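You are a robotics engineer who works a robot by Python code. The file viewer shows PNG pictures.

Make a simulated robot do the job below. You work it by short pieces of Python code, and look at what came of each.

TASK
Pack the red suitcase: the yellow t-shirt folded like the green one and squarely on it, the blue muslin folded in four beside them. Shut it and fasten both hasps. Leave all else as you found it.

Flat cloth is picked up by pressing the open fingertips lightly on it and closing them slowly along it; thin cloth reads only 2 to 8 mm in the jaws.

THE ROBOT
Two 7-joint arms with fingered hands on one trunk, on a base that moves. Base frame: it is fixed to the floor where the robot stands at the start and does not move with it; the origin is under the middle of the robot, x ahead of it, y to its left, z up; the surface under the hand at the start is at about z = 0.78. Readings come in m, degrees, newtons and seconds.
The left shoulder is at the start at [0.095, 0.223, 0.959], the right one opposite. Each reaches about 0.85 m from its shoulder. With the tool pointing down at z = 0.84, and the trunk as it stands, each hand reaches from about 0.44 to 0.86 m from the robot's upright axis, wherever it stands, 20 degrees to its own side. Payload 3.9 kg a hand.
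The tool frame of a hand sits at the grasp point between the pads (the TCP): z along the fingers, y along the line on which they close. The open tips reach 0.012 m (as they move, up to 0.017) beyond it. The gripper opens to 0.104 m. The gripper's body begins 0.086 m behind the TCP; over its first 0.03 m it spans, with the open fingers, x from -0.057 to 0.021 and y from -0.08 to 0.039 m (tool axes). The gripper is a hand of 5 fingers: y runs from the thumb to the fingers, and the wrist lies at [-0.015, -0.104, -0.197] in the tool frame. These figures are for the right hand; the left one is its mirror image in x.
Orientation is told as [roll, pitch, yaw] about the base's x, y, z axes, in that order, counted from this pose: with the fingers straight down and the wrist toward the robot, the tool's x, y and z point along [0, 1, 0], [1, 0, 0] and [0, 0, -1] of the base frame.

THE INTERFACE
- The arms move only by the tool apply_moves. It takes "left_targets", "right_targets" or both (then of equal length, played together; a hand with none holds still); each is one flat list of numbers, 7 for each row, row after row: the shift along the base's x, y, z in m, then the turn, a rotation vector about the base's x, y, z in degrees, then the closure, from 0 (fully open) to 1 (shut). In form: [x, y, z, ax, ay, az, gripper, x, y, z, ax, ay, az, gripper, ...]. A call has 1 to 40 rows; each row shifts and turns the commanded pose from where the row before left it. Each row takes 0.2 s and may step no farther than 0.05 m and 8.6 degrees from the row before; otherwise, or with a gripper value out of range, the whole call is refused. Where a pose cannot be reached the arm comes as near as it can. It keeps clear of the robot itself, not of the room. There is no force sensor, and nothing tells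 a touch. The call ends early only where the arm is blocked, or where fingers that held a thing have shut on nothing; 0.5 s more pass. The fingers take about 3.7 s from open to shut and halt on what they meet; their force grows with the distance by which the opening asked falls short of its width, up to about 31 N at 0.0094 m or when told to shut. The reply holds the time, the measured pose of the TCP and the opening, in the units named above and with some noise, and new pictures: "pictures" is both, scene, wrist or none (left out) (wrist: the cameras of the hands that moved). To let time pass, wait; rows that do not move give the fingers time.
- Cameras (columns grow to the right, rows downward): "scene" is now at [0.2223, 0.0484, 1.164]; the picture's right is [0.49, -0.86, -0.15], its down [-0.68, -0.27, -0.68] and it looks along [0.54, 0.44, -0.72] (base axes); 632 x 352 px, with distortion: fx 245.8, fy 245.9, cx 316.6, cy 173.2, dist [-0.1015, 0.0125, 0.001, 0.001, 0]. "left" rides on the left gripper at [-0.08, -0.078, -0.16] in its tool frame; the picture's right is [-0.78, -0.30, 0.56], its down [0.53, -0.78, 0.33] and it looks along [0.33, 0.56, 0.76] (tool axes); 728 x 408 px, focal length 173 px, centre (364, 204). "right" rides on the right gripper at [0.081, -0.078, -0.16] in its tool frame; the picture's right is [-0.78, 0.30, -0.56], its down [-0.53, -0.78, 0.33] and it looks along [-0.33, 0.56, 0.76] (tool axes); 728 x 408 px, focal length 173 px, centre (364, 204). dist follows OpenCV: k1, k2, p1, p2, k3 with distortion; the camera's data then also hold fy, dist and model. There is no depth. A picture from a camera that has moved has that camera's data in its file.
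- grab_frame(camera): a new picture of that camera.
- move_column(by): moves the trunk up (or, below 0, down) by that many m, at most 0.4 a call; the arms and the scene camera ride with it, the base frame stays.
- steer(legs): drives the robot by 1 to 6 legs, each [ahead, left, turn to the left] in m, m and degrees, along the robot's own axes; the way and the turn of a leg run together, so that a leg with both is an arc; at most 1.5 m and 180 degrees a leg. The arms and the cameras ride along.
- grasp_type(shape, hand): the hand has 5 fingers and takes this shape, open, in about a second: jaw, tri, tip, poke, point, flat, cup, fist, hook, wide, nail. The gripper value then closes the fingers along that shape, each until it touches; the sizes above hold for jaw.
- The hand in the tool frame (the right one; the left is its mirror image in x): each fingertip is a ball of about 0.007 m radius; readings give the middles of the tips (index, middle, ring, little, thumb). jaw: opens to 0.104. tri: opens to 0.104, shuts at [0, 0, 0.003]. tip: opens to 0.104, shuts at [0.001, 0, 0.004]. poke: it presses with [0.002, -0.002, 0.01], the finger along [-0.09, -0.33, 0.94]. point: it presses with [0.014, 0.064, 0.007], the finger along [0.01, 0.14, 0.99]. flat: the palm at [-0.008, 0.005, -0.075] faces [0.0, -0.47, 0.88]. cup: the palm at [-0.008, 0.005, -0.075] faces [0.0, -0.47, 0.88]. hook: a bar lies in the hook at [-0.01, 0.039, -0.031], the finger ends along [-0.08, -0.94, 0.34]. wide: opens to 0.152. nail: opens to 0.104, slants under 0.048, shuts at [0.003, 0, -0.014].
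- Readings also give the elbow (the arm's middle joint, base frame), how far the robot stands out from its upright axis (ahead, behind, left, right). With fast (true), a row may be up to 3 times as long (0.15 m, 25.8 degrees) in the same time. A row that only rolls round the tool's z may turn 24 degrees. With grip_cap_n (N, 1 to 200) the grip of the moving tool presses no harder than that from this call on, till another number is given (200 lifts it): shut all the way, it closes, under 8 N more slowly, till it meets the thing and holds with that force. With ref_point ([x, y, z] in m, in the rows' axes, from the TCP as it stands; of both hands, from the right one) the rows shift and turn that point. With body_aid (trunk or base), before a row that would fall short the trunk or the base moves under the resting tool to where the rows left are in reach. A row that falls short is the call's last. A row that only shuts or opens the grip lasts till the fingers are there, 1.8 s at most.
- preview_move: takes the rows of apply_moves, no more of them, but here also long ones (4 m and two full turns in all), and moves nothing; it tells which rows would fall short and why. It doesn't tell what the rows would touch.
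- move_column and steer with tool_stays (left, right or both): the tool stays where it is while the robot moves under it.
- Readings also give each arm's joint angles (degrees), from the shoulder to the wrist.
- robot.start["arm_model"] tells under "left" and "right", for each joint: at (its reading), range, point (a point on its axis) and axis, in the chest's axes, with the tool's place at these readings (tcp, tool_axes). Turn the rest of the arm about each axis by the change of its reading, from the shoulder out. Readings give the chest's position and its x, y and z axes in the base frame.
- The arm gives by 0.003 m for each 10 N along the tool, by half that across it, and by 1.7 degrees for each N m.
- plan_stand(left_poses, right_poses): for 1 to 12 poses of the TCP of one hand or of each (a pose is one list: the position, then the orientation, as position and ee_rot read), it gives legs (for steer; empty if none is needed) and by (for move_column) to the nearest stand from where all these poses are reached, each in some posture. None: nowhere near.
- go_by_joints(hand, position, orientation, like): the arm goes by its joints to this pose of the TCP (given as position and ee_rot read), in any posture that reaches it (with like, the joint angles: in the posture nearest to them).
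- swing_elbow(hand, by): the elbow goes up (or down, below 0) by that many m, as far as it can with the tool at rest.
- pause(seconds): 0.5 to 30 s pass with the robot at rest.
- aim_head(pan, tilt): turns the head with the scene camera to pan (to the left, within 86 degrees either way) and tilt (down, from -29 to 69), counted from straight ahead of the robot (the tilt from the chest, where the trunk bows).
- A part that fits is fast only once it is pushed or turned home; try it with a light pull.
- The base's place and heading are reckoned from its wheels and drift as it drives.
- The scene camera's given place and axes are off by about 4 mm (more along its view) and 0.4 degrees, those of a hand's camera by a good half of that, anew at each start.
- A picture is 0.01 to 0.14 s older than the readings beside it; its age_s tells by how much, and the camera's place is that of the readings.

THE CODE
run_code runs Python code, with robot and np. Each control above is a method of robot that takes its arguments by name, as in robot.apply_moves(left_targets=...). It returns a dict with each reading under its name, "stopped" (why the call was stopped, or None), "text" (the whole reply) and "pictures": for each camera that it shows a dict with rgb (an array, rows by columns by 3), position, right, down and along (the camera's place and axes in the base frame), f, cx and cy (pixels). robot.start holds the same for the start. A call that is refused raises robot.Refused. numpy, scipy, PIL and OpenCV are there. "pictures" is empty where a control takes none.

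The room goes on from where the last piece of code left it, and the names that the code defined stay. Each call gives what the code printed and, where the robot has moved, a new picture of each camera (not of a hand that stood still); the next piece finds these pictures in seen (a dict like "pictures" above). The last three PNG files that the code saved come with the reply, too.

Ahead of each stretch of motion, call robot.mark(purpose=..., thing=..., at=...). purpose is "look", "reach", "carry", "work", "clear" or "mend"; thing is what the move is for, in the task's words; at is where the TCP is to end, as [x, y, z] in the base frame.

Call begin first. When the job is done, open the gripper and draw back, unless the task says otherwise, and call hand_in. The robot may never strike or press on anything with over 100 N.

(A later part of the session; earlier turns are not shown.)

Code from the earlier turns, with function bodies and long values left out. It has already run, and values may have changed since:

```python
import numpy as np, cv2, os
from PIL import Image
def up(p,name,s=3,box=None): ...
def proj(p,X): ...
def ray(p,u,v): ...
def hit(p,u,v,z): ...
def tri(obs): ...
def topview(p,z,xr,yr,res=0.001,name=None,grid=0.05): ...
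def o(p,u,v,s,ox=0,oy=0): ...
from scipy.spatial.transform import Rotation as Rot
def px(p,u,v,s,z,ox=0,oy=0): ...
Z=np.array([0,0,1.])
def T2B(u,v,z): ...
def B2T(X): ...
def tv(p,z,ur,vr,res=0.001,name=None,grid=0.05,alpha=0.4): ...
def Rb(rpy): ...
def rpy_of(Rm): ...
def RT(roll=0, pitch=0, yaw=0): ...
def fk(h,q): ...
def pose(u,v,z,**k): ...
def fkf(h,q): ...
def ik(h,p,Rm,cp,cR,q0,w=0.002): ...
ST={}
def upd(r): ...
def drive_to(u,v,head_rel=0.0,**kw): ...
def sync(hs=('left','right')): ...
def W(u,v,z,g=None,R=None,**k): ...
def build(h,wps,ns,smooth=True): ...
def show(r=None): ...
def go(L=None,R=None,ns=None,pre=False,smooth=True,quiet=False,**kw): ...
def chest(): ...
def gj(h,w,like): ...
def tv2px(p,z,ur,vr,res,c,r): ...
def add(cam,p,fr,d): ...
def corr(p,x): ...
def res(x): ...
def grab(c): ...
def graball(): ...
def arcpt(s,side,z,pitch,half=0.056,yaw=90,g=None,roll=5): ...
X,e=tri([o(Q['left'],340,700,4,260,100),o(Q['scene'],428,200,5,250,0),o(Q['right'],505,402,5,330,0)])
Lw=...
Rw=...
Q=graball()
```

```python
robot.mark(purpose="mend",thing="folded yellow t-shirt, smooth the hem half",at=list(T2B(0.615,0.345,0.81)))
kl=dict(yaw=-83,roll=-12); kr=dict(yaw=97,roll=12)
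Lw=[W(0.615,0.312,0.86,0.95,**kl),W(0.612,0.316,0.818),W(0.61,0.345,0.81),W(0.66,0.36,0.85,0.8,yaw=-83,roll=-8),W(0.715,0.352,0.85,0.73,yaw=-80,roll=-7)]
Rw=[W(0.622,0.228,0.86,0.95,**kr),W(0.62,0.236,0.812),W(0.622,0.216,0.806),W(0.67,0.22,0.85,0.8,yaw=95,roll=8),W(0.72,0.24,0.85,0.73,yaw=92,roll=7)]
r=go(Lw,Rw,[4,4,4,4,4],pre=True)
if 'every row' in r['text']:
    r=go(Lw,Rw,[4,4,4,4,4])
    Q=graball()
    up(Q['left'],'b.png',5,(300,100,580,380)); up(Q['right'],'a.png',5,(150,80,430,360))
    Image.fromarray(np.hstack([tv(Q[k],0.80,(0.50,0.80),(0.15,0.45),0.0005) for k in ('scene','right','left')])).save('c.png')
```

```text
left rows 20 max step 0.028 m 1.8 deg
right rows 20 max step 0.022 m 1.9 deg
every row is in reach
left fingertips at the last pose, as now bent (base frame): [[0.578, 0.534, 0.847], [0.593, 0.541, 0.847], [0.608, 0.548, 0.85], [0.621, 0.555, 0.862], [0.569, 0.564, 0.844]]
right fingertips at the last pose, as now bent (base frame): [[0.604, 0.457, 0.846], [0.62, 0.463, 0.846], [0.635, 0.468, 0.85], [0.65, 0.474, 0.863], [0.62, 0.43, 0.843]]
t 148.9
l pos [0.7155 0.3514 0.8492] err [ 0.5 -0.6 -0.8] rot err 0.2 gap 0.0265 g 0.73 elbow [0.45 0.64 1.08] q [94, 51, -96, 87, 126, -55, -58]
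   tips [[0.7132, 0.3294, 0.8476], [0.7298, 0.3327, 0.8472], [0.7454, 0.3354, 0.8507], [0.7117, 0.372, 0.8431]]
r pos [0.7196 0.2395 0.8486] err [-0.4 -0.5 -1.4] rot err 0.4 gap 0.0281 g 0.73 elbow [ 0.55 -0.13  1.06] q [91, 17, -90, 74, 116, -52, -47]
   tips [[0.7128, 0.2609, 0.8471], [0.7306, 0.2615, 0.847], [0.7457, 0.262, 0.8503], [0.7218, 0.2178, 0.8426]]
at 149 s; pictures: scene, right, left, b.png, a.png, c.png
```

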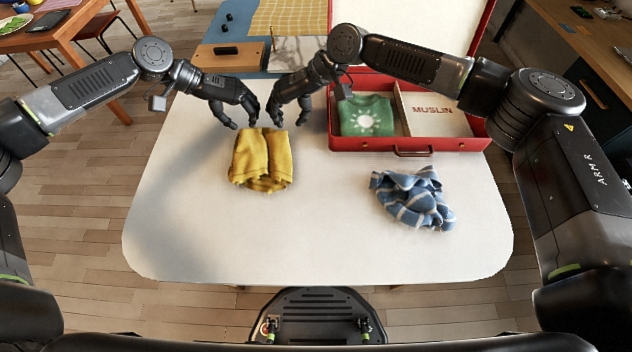

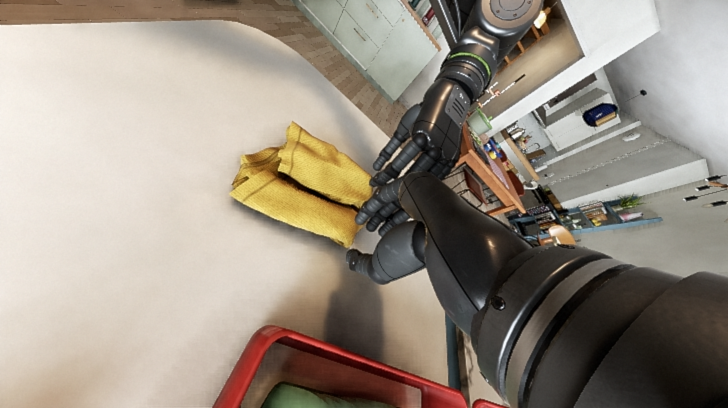

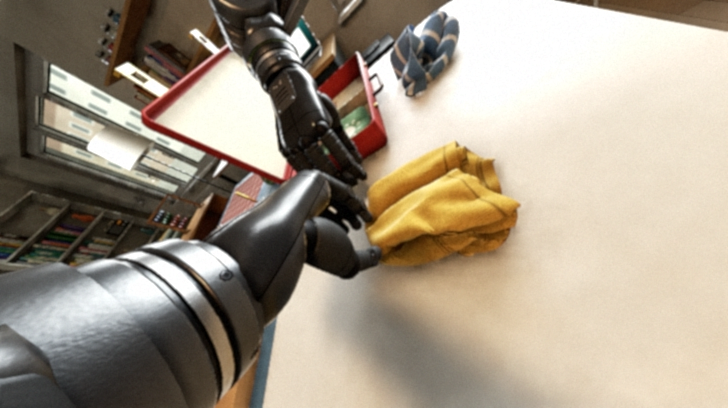

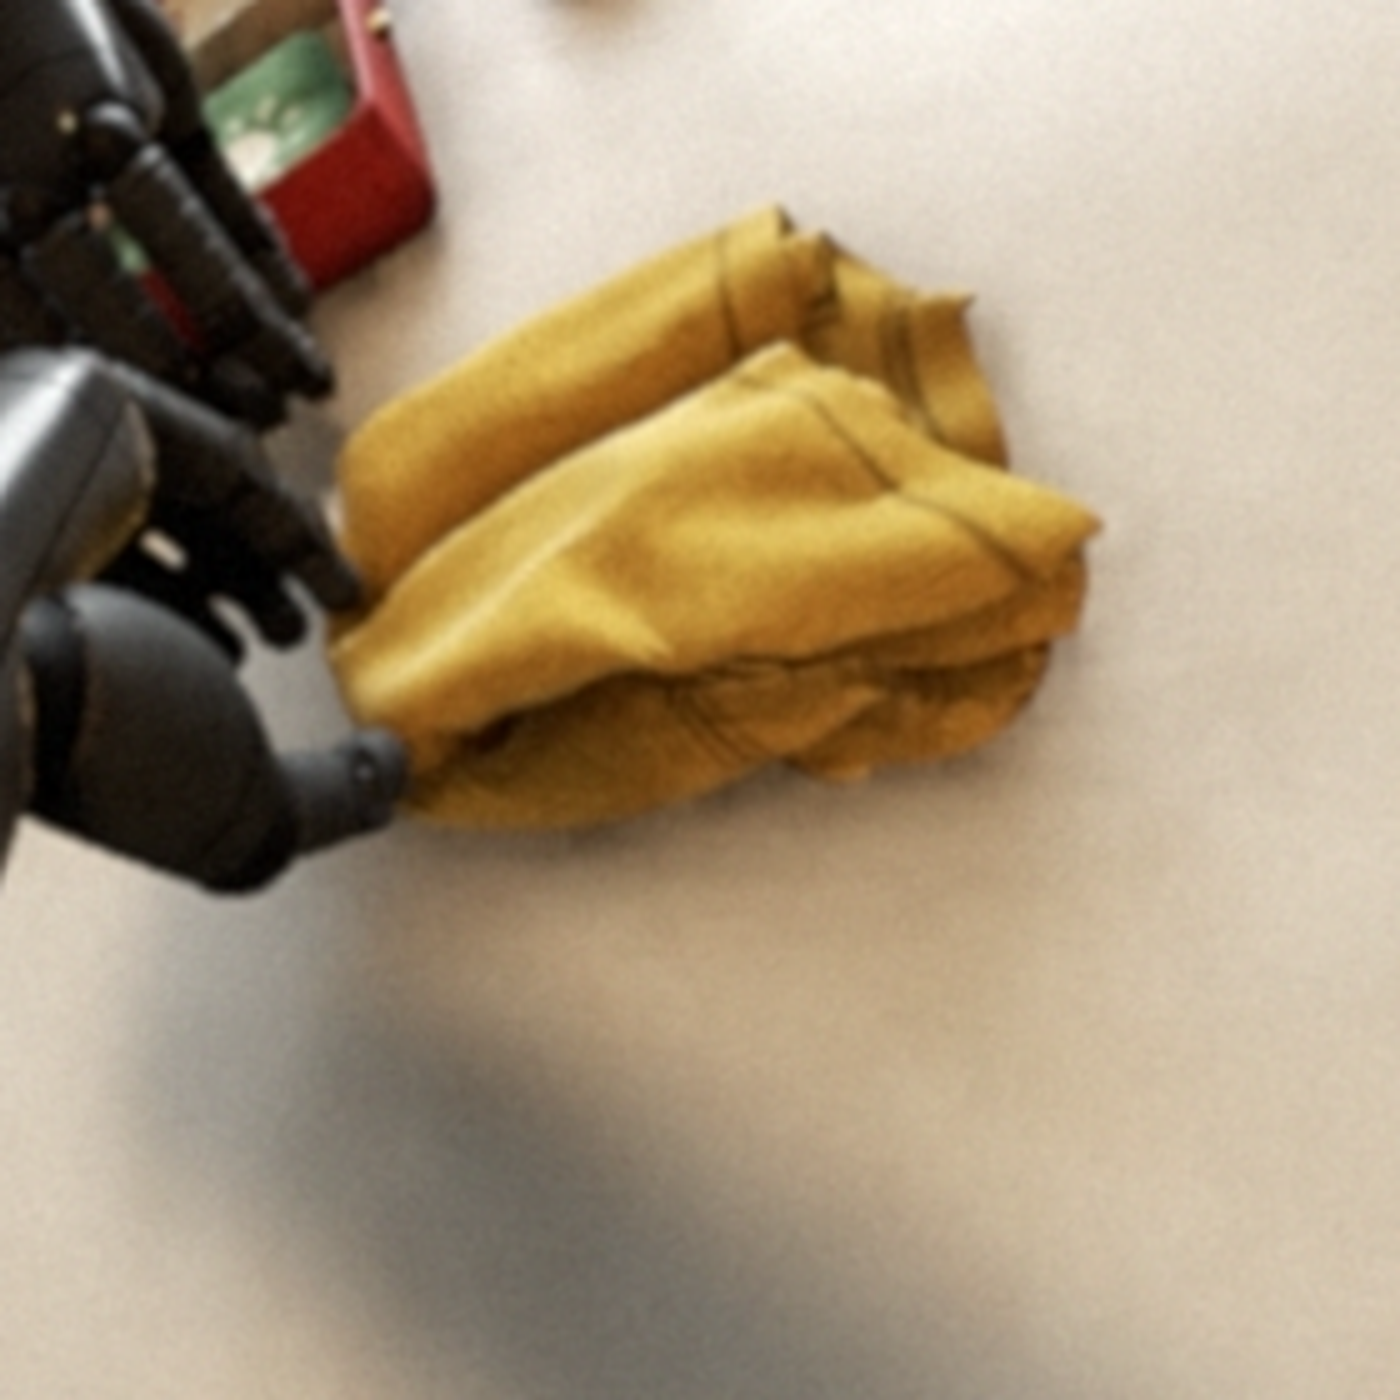

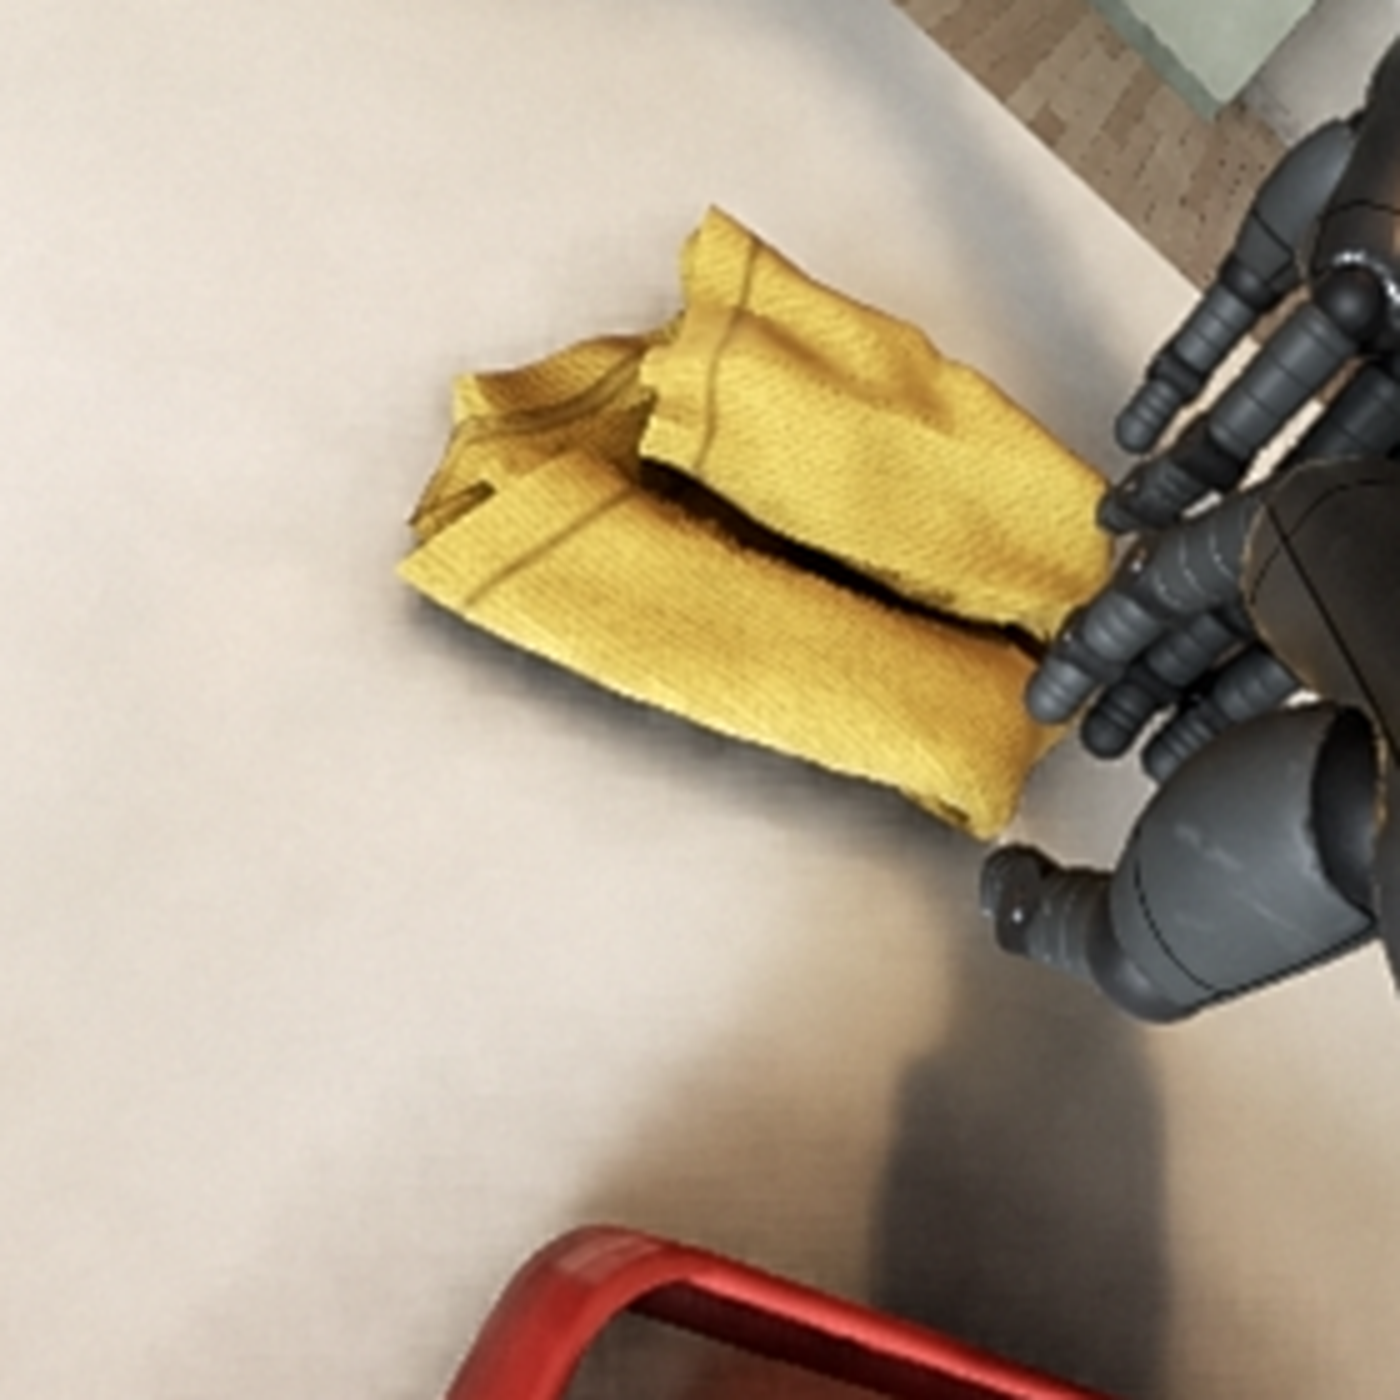

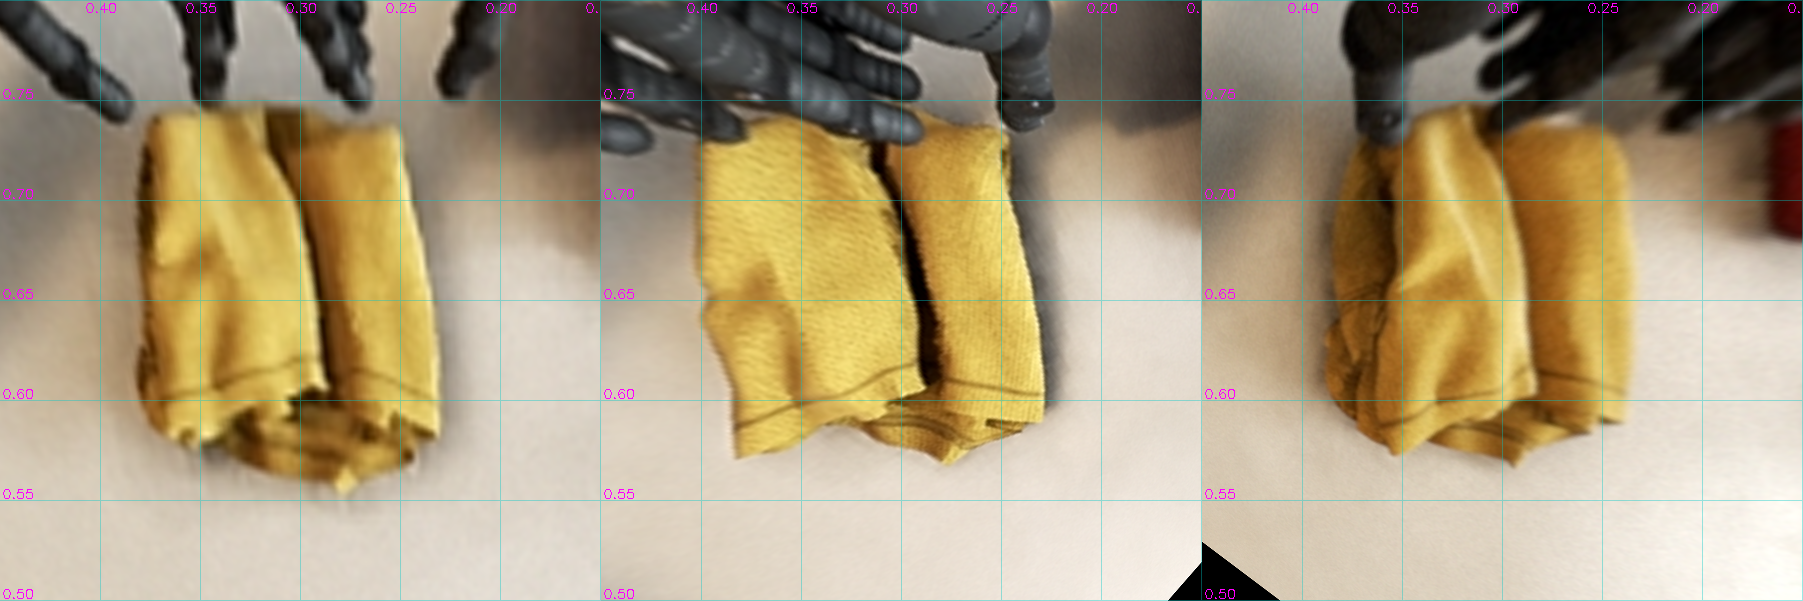

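```python
robot.mark(purpose="reach",thing="folded yellow t-shirt, both corners of the fold",at=list(T2B(0.722,0.259,0.795)))
kl=dict(yaw=-84,roll=-10,pitch=0); kr=dict(yaw=92,roll=10,pitch=0)
r=go([W(0.724,0.368,0.832,0.72,**kl),W(0.724,0.368,0.80),W(0.724,0.368,0.7935),W(0.724,0.368,0.7933)],[W(0.721,0.256,0.832,0.72,**kr),W(0.721,0.258,0.80),W(0.721,0.258,0.7935),W(0.721,0.258,0.7933)],[2,3,2,1],grip_cap_n=10)
kl['roll']=-8; kr['roll']=8
r=go([W(0.724,0.364,0.7925,1.0,**kl),W(0.724,0.364,0.793)],[W(0.721,0.262,0.7925,1.0,**kr),W(0.721,0.262,0.793)],[8,2],grip_cap_n=10)
robot.mark(purpose="carry",thing="folded yellow t-shirt",at=list(T2B(0.72,0.044,0.835)))
if min(ST['left_finger_gap'],ST['right_finger_gap'])>0.004:
    r=go([W(0.70,0.365,0.87,yaw=-84,roll=-6,pitch=-5),W(0.66,0.36,1.0,yaw=-84,roll=-5,pitch=-12)],[W(0.70,0.254,0.87,yaw=88,roll=6,pitch=-5),W(0.66,0.246,1.0,yaw=84,roll=5,pitch=-12)],[5,7])
Q=graball()
up(Q['left'],'b.png',5,(280,120,520,340)); up(Q['right'],'a.png',5,(220,120,460,340)); up(Q['scene'],'c.png',6,(170,20,350,190))
```

```text
t 151.1
l pos [0.7243 0.3675 0.7963] err [ 0.3 -0.5  3. ] rot err 0.5 gap 0.0286 g 0.72 elbow [0.46 0.63 1.04] q [86, 49, -93, 78, 131, -56, -74]
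   tips [[0.7206, 0.3457, 0.7958], [0.738, 0.3466, 0.7959], [0.7536, 0.3479, 0.7993], [0.722, 0.3879, 0.7891]]
r pos [0.7208 0.2565 0.7965] err [-0.2 -1.5  3.2] rot err 0.3 gap 0.029 g 0.72 elbow [ 0.55 -0.11  1.02] q [84, 15, -90, 69, 116, -48, -54]
   tips [[0.714, 0.278, 0.7963], [0.7313, 0.2798, 0.7961], [0.747, 0.2789, 0.7995], [0.7216, 0.235, 0.7897]]
t 153.5
l pos [0.7239 0.3628 0.7929] err [-0.1 -1.2 -0.1] rot err 0.4 gap 0.012 g 1.00 elbow [0.46 0.63 1.04] q [86, 48, -94, 78, 130, -56, -72]
   tips [[0.7192, 0.3508, 0.7918], [0.7369, 0.3539, 0.7909], [0.752, 0.3581, 0.7925], [0.7222, 0.3691, 0.792]]
r pos [0.7209 0.2626 0.7957] err [-0.1  0.6  2.7] rot err 0.5 gap 0.0133 g 1.00 elbow [ 0.55 -0.11  1.02] q [85, 13, -91, 68, 115, -48, -52]
   tips [[0.7141, 0.2753, 0.794], [0.7317, 0.2759, 0.7957], [0.7475, 0.274, 0.7957], [0.7202, 0.2574, 0.7943]]
t 156.5
l pos [0.6603 0.3594 0.9993] err [ 0.3 -0.6 -0.7] rot err 0.2 gap 0.0117 g 1.00 elbow [0.4  0.68 1.13] q [112, 62, -92, 107, 121, -60, -47]
   tips [[0.6563, 0.3473, 0.9966], [0.6737, 0.3507, 0.9996], [0.688, 0.3551, 1.0044], [0.6587, 0.3657, 0.9984]]
r pos [0.6595 0.2449 0.998 ] err [-0.5 -1.1 -2. ] rot err 0.4 gap 0.0111 g 1.00 elbow [ 0.53 -0.17  1.18] q [116, 24, -96, 101, 103, -44, -10]
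   tips [[0.6557, 0.2584, 0.9947], [0.672, 0.2553, 0.9985], [0.6863, 0.2504, 1.0046], [0.6595, 0.2401, 0.9977]]
at 157 s; pictures: scene, right, left, b.png, a.png, c.png
```

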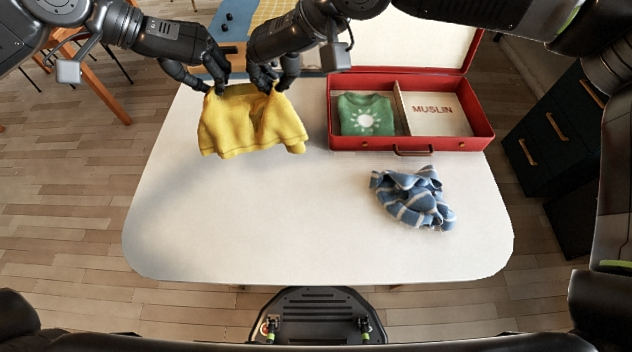

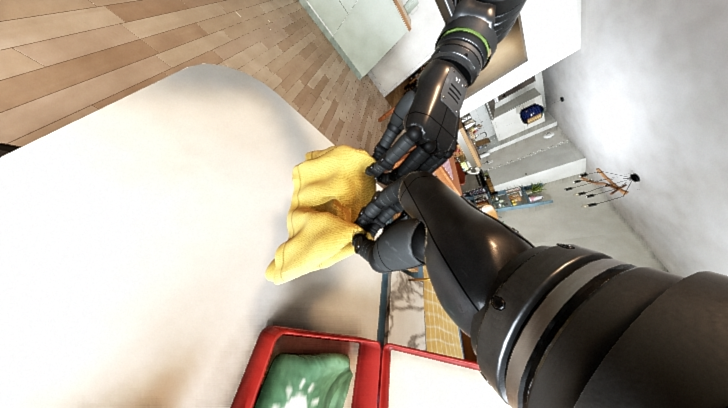

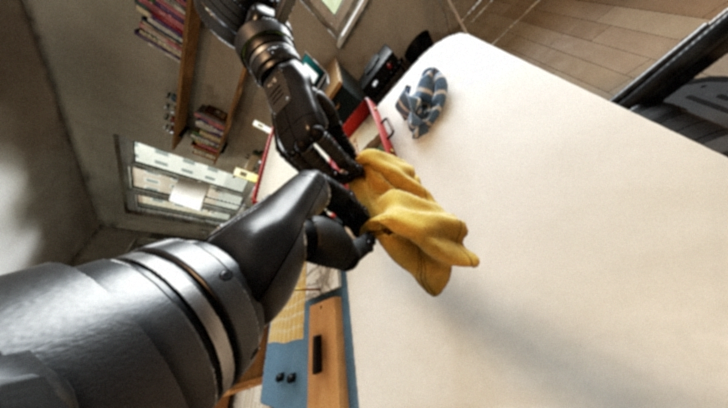

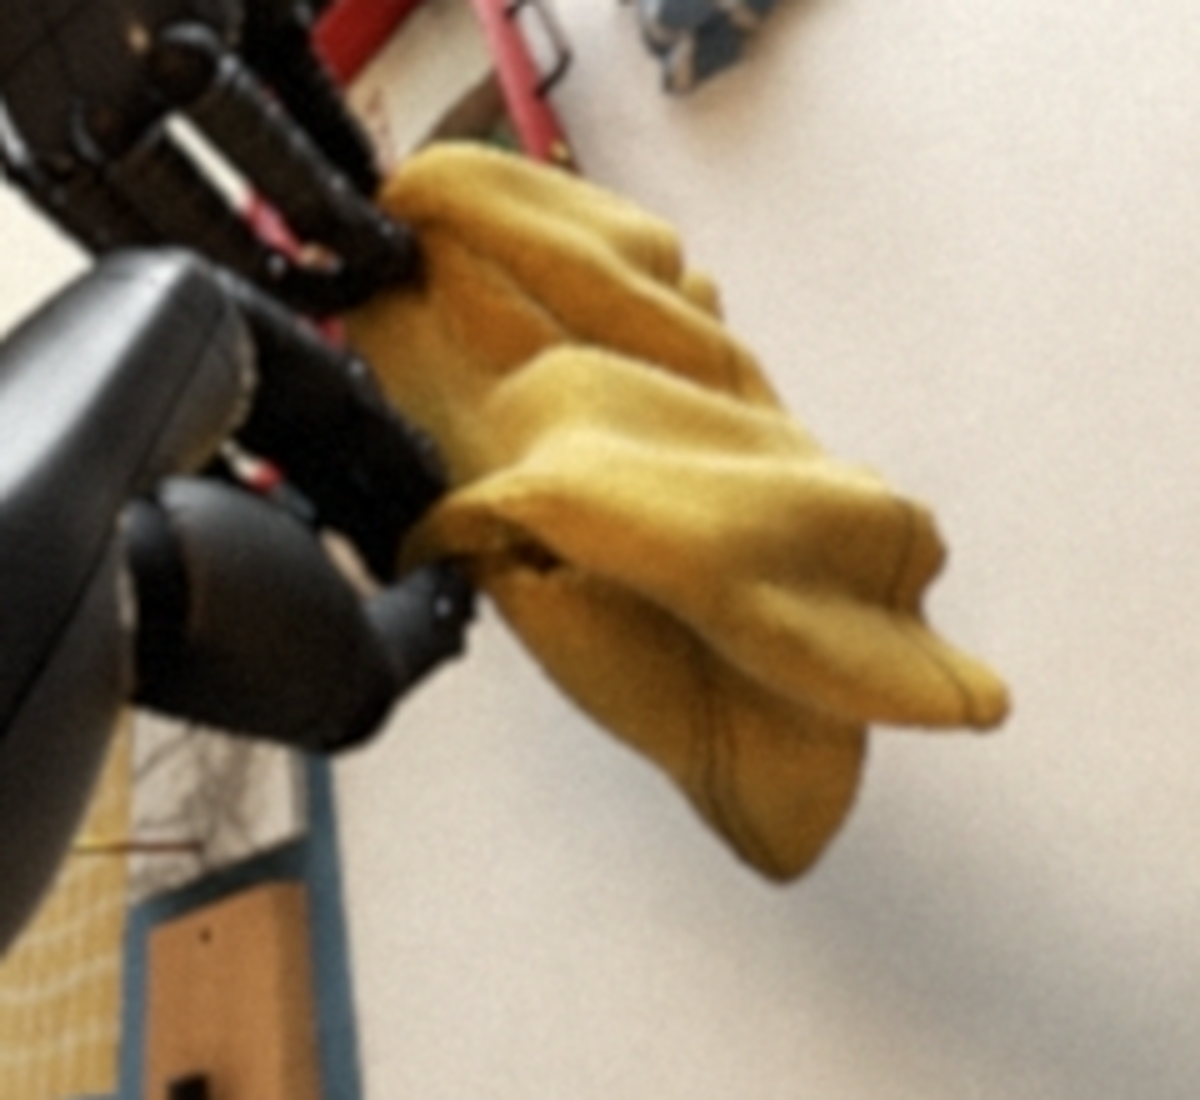

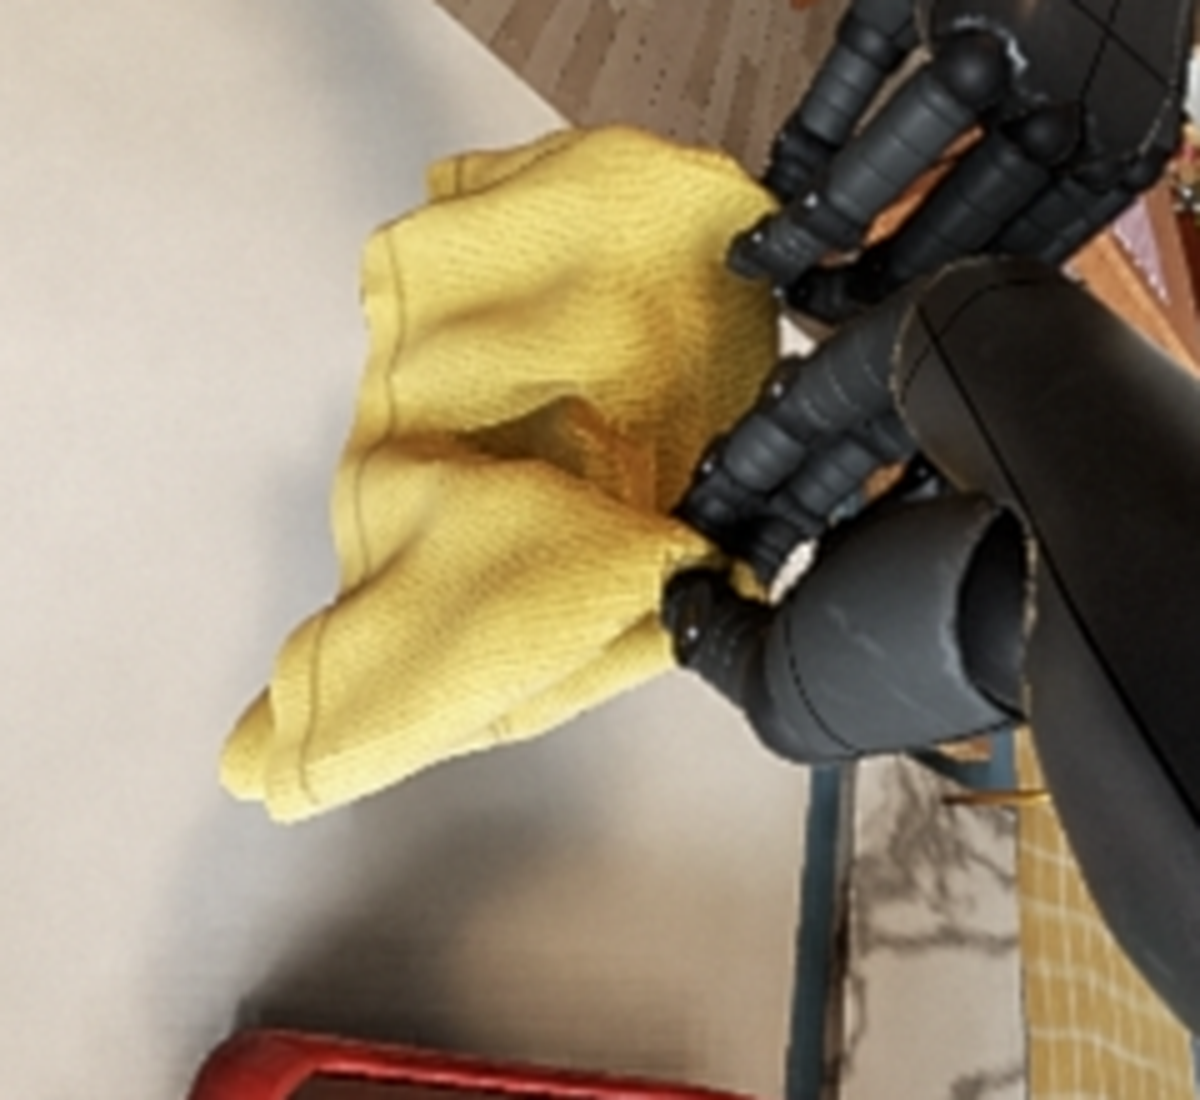

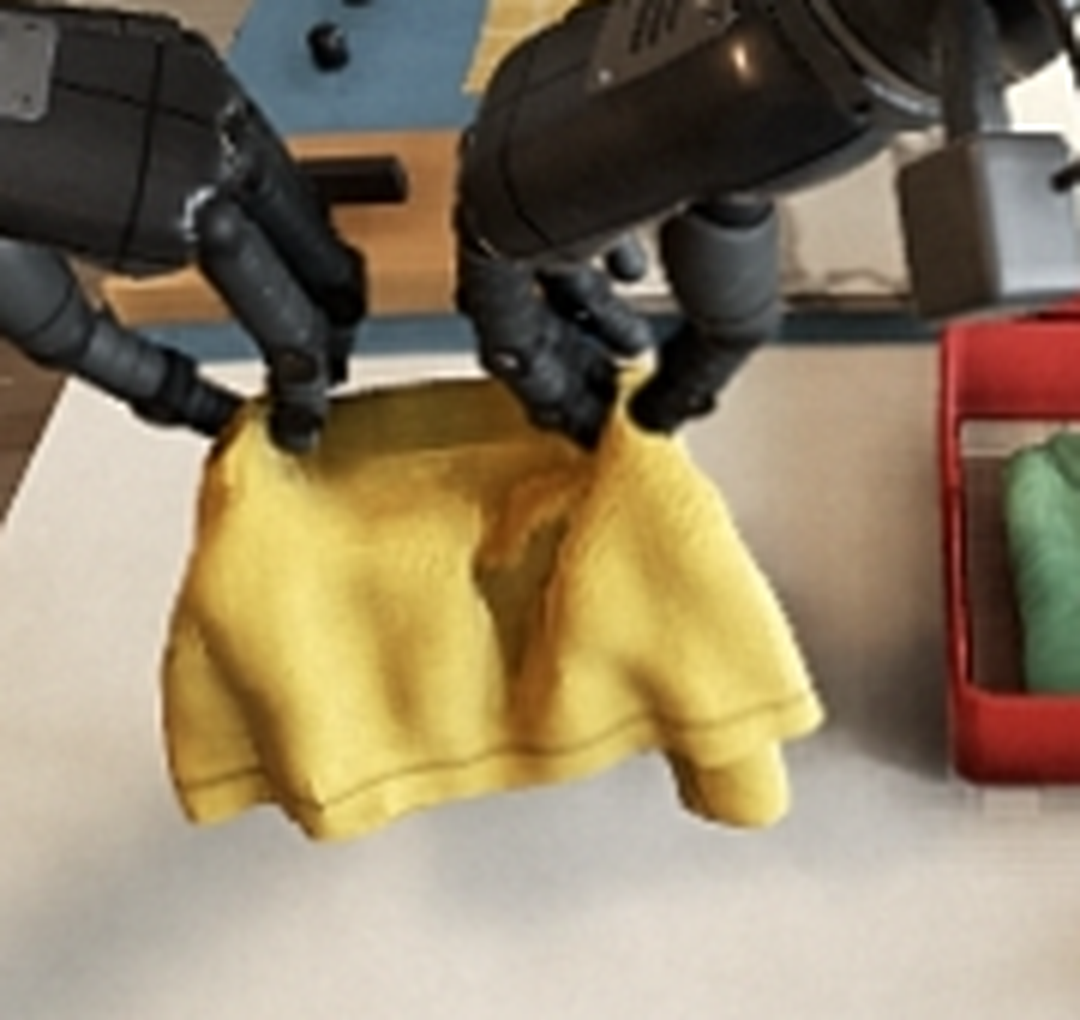

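```python
QH=Q
def T3(*ob):
    X,e=tri(list(ob)); return B2T(X).round(3),e
sc=lambda a,b:o(Q['scene'],a,b,6,170,20); rc=lambda a,b:o(Q['right'],a,b,5,220,120); lc=lambda a,b:o(Q['left'],a,b,5,280,120)
print('hem R corner',T3(sc(820,718),rc(280,822)))
print('hem L corner',T3(sc(195,822),rc(432,195),lc(1005,705)))
print('hem L bulge',T3(sc(322,838),rc(365,245),lc(940,555)))
print('collar R',T3(sc(760,825),rc(225,780)))
p=Q['left']; u_,v_=lc(780,882)[1:]
for z in (0.83,0.85,0.87,0.89): print(z,B2T(hit(p,u_,v_,z)).round(3))
up(Q['scene'],'c.png',9,(185,65,325,175))
```

```text
hem R corner (array([0.64 , 0.195, 0.879]), [0.5, 1.0])
hem L corner (array([0.597, 0.403, 0.88 ]), [2.3, 2.8, 2.6])
hem L bulge (array([0.59 , 0.362, 0.88 ]), [0.6, 0.6, 1.0])
collar R (array([0.648, 0.216, 0.8  ]), [2.7, 4.5])
0.83 [0.691 0.421 0.83 ]
0.85 [0.681 0.423 0.85 ]
0.87 [0.671 0.424 0.87 ]
0.89 [0.661 0.425 0.89 ]
at 157 s; pictures: c.png
```

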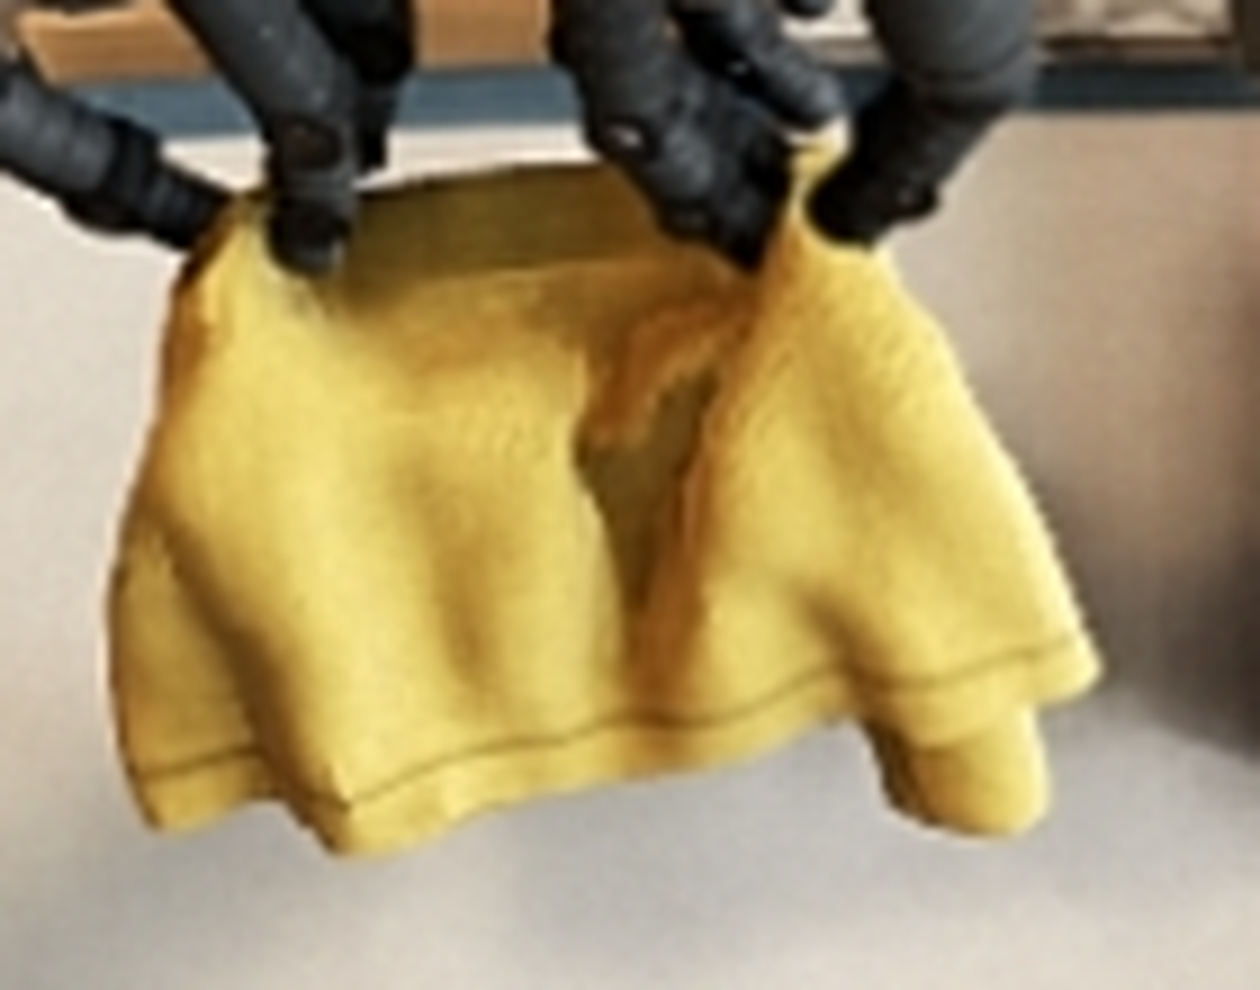

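```python
def two(u,vc,z,half=0.057,yaw=86,pitch=0,roll=5,g=None,rot=0):
    a=np.radians(rot); out=[]
    for side in (1,-1):
        Rm=Rot.from_rotvec(Z*a).as_matrix()@RT(yaw=-yaw*side,roll=-roll*side,pitch=pitch)
        out.append(W(u-side*half*np.sin(a),vc+side*half*np.cos(a),z,g,R=Rm))
    return out
def go2(pts,ns,**kw): return go([p[0] for p in pts],[p[1] for p in pts],ns,**kw)
robot.mark(purpose="mend",thing="yellow t-shirt, lay down to refold",at=list(T2B(0.635,0.26,0.805)))
pts=[two(0.56,0.315,1.0,pitch=0),two(0.455,0.32,0.985,pitch=10),two(0.48,0.32,0.952,pitch=12),two(0.56,0.32,0.895,pitch=10),two(0.62,0.32,0.835,pitch=5),two(0.637,0.32,0.803,pitch=0)]
r=go2(pts,[5,5,3,5,5,3],pre=True)
if 'every row' in r['text']:
    r=go2(pts,[5,5,3,5,5,3])
    Q=graball()
    up(Q['left'],'b.png',4,(280,60,640,400)); up(Q['right'],'a.png',4,(80,60,440,400))
    Image.fromarray(np.hstack([tv(Q[k],0.795,(0.38,0.70),(0.17,0.47),0.0005) for k in ('scene','right','left')])).save('c.png')
```

```text
left rows 26 max step 0.028 m 2.4 deg
right rows 26 max step 0.028 m 2.4 deg
every row is in reach
left fingertips at the last pose, as now bent (base frame): [[0.493, 0.538, 0.8], [0.509, 0.545, 0.8], [0.522, 0.554, 0.801], [0.538, 0.559, 0.814], [0.492, 0.556, 0.801]]
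right fingertips at the last pose, as now bent (base frame): [[0.52, 0.452, 0.799], [0.537, 0.456, 0.799], [0.553, 0.456, 0.802], [0.569, 0.46, 0.814], [0.53, 0.438, 0.801]]
t 162.4
l pos [0.6369 0.3764 0.8017] err [-0.1 -0.6 -1.3] rot err 0.3 gap 0.0117 g 1.00 elbow [0.41 0.67 1.07] q [92, 61, -101, 101, 123, -50, -64]
   tips [[0.6317, 0.3646, 0.7999], [0.6495, 0.3671, 0.7992], [0.6647, 0.3706, 0.8011], [0.6354, 0.3828, 0.8011]]
r pos [0.6367 0.2621 0.8012] err [-0.3 -0.9 -1.8] rot err 0.1 gap 0.0109 g 1.00 elbow [ 0.55 -0.14  1.07] q [95, 19, -105, 94, 99, -34, -18]
   tips [[0.6316, 0.2753, 0.7987], [0.6485, 0.273, 0.7992], [0.664, 0.2689, 0.8023], [0.6353, 0.2589, 0.8009]]
at 163 s; pictures: scene, right, left, b.png, a.png, c.png
```

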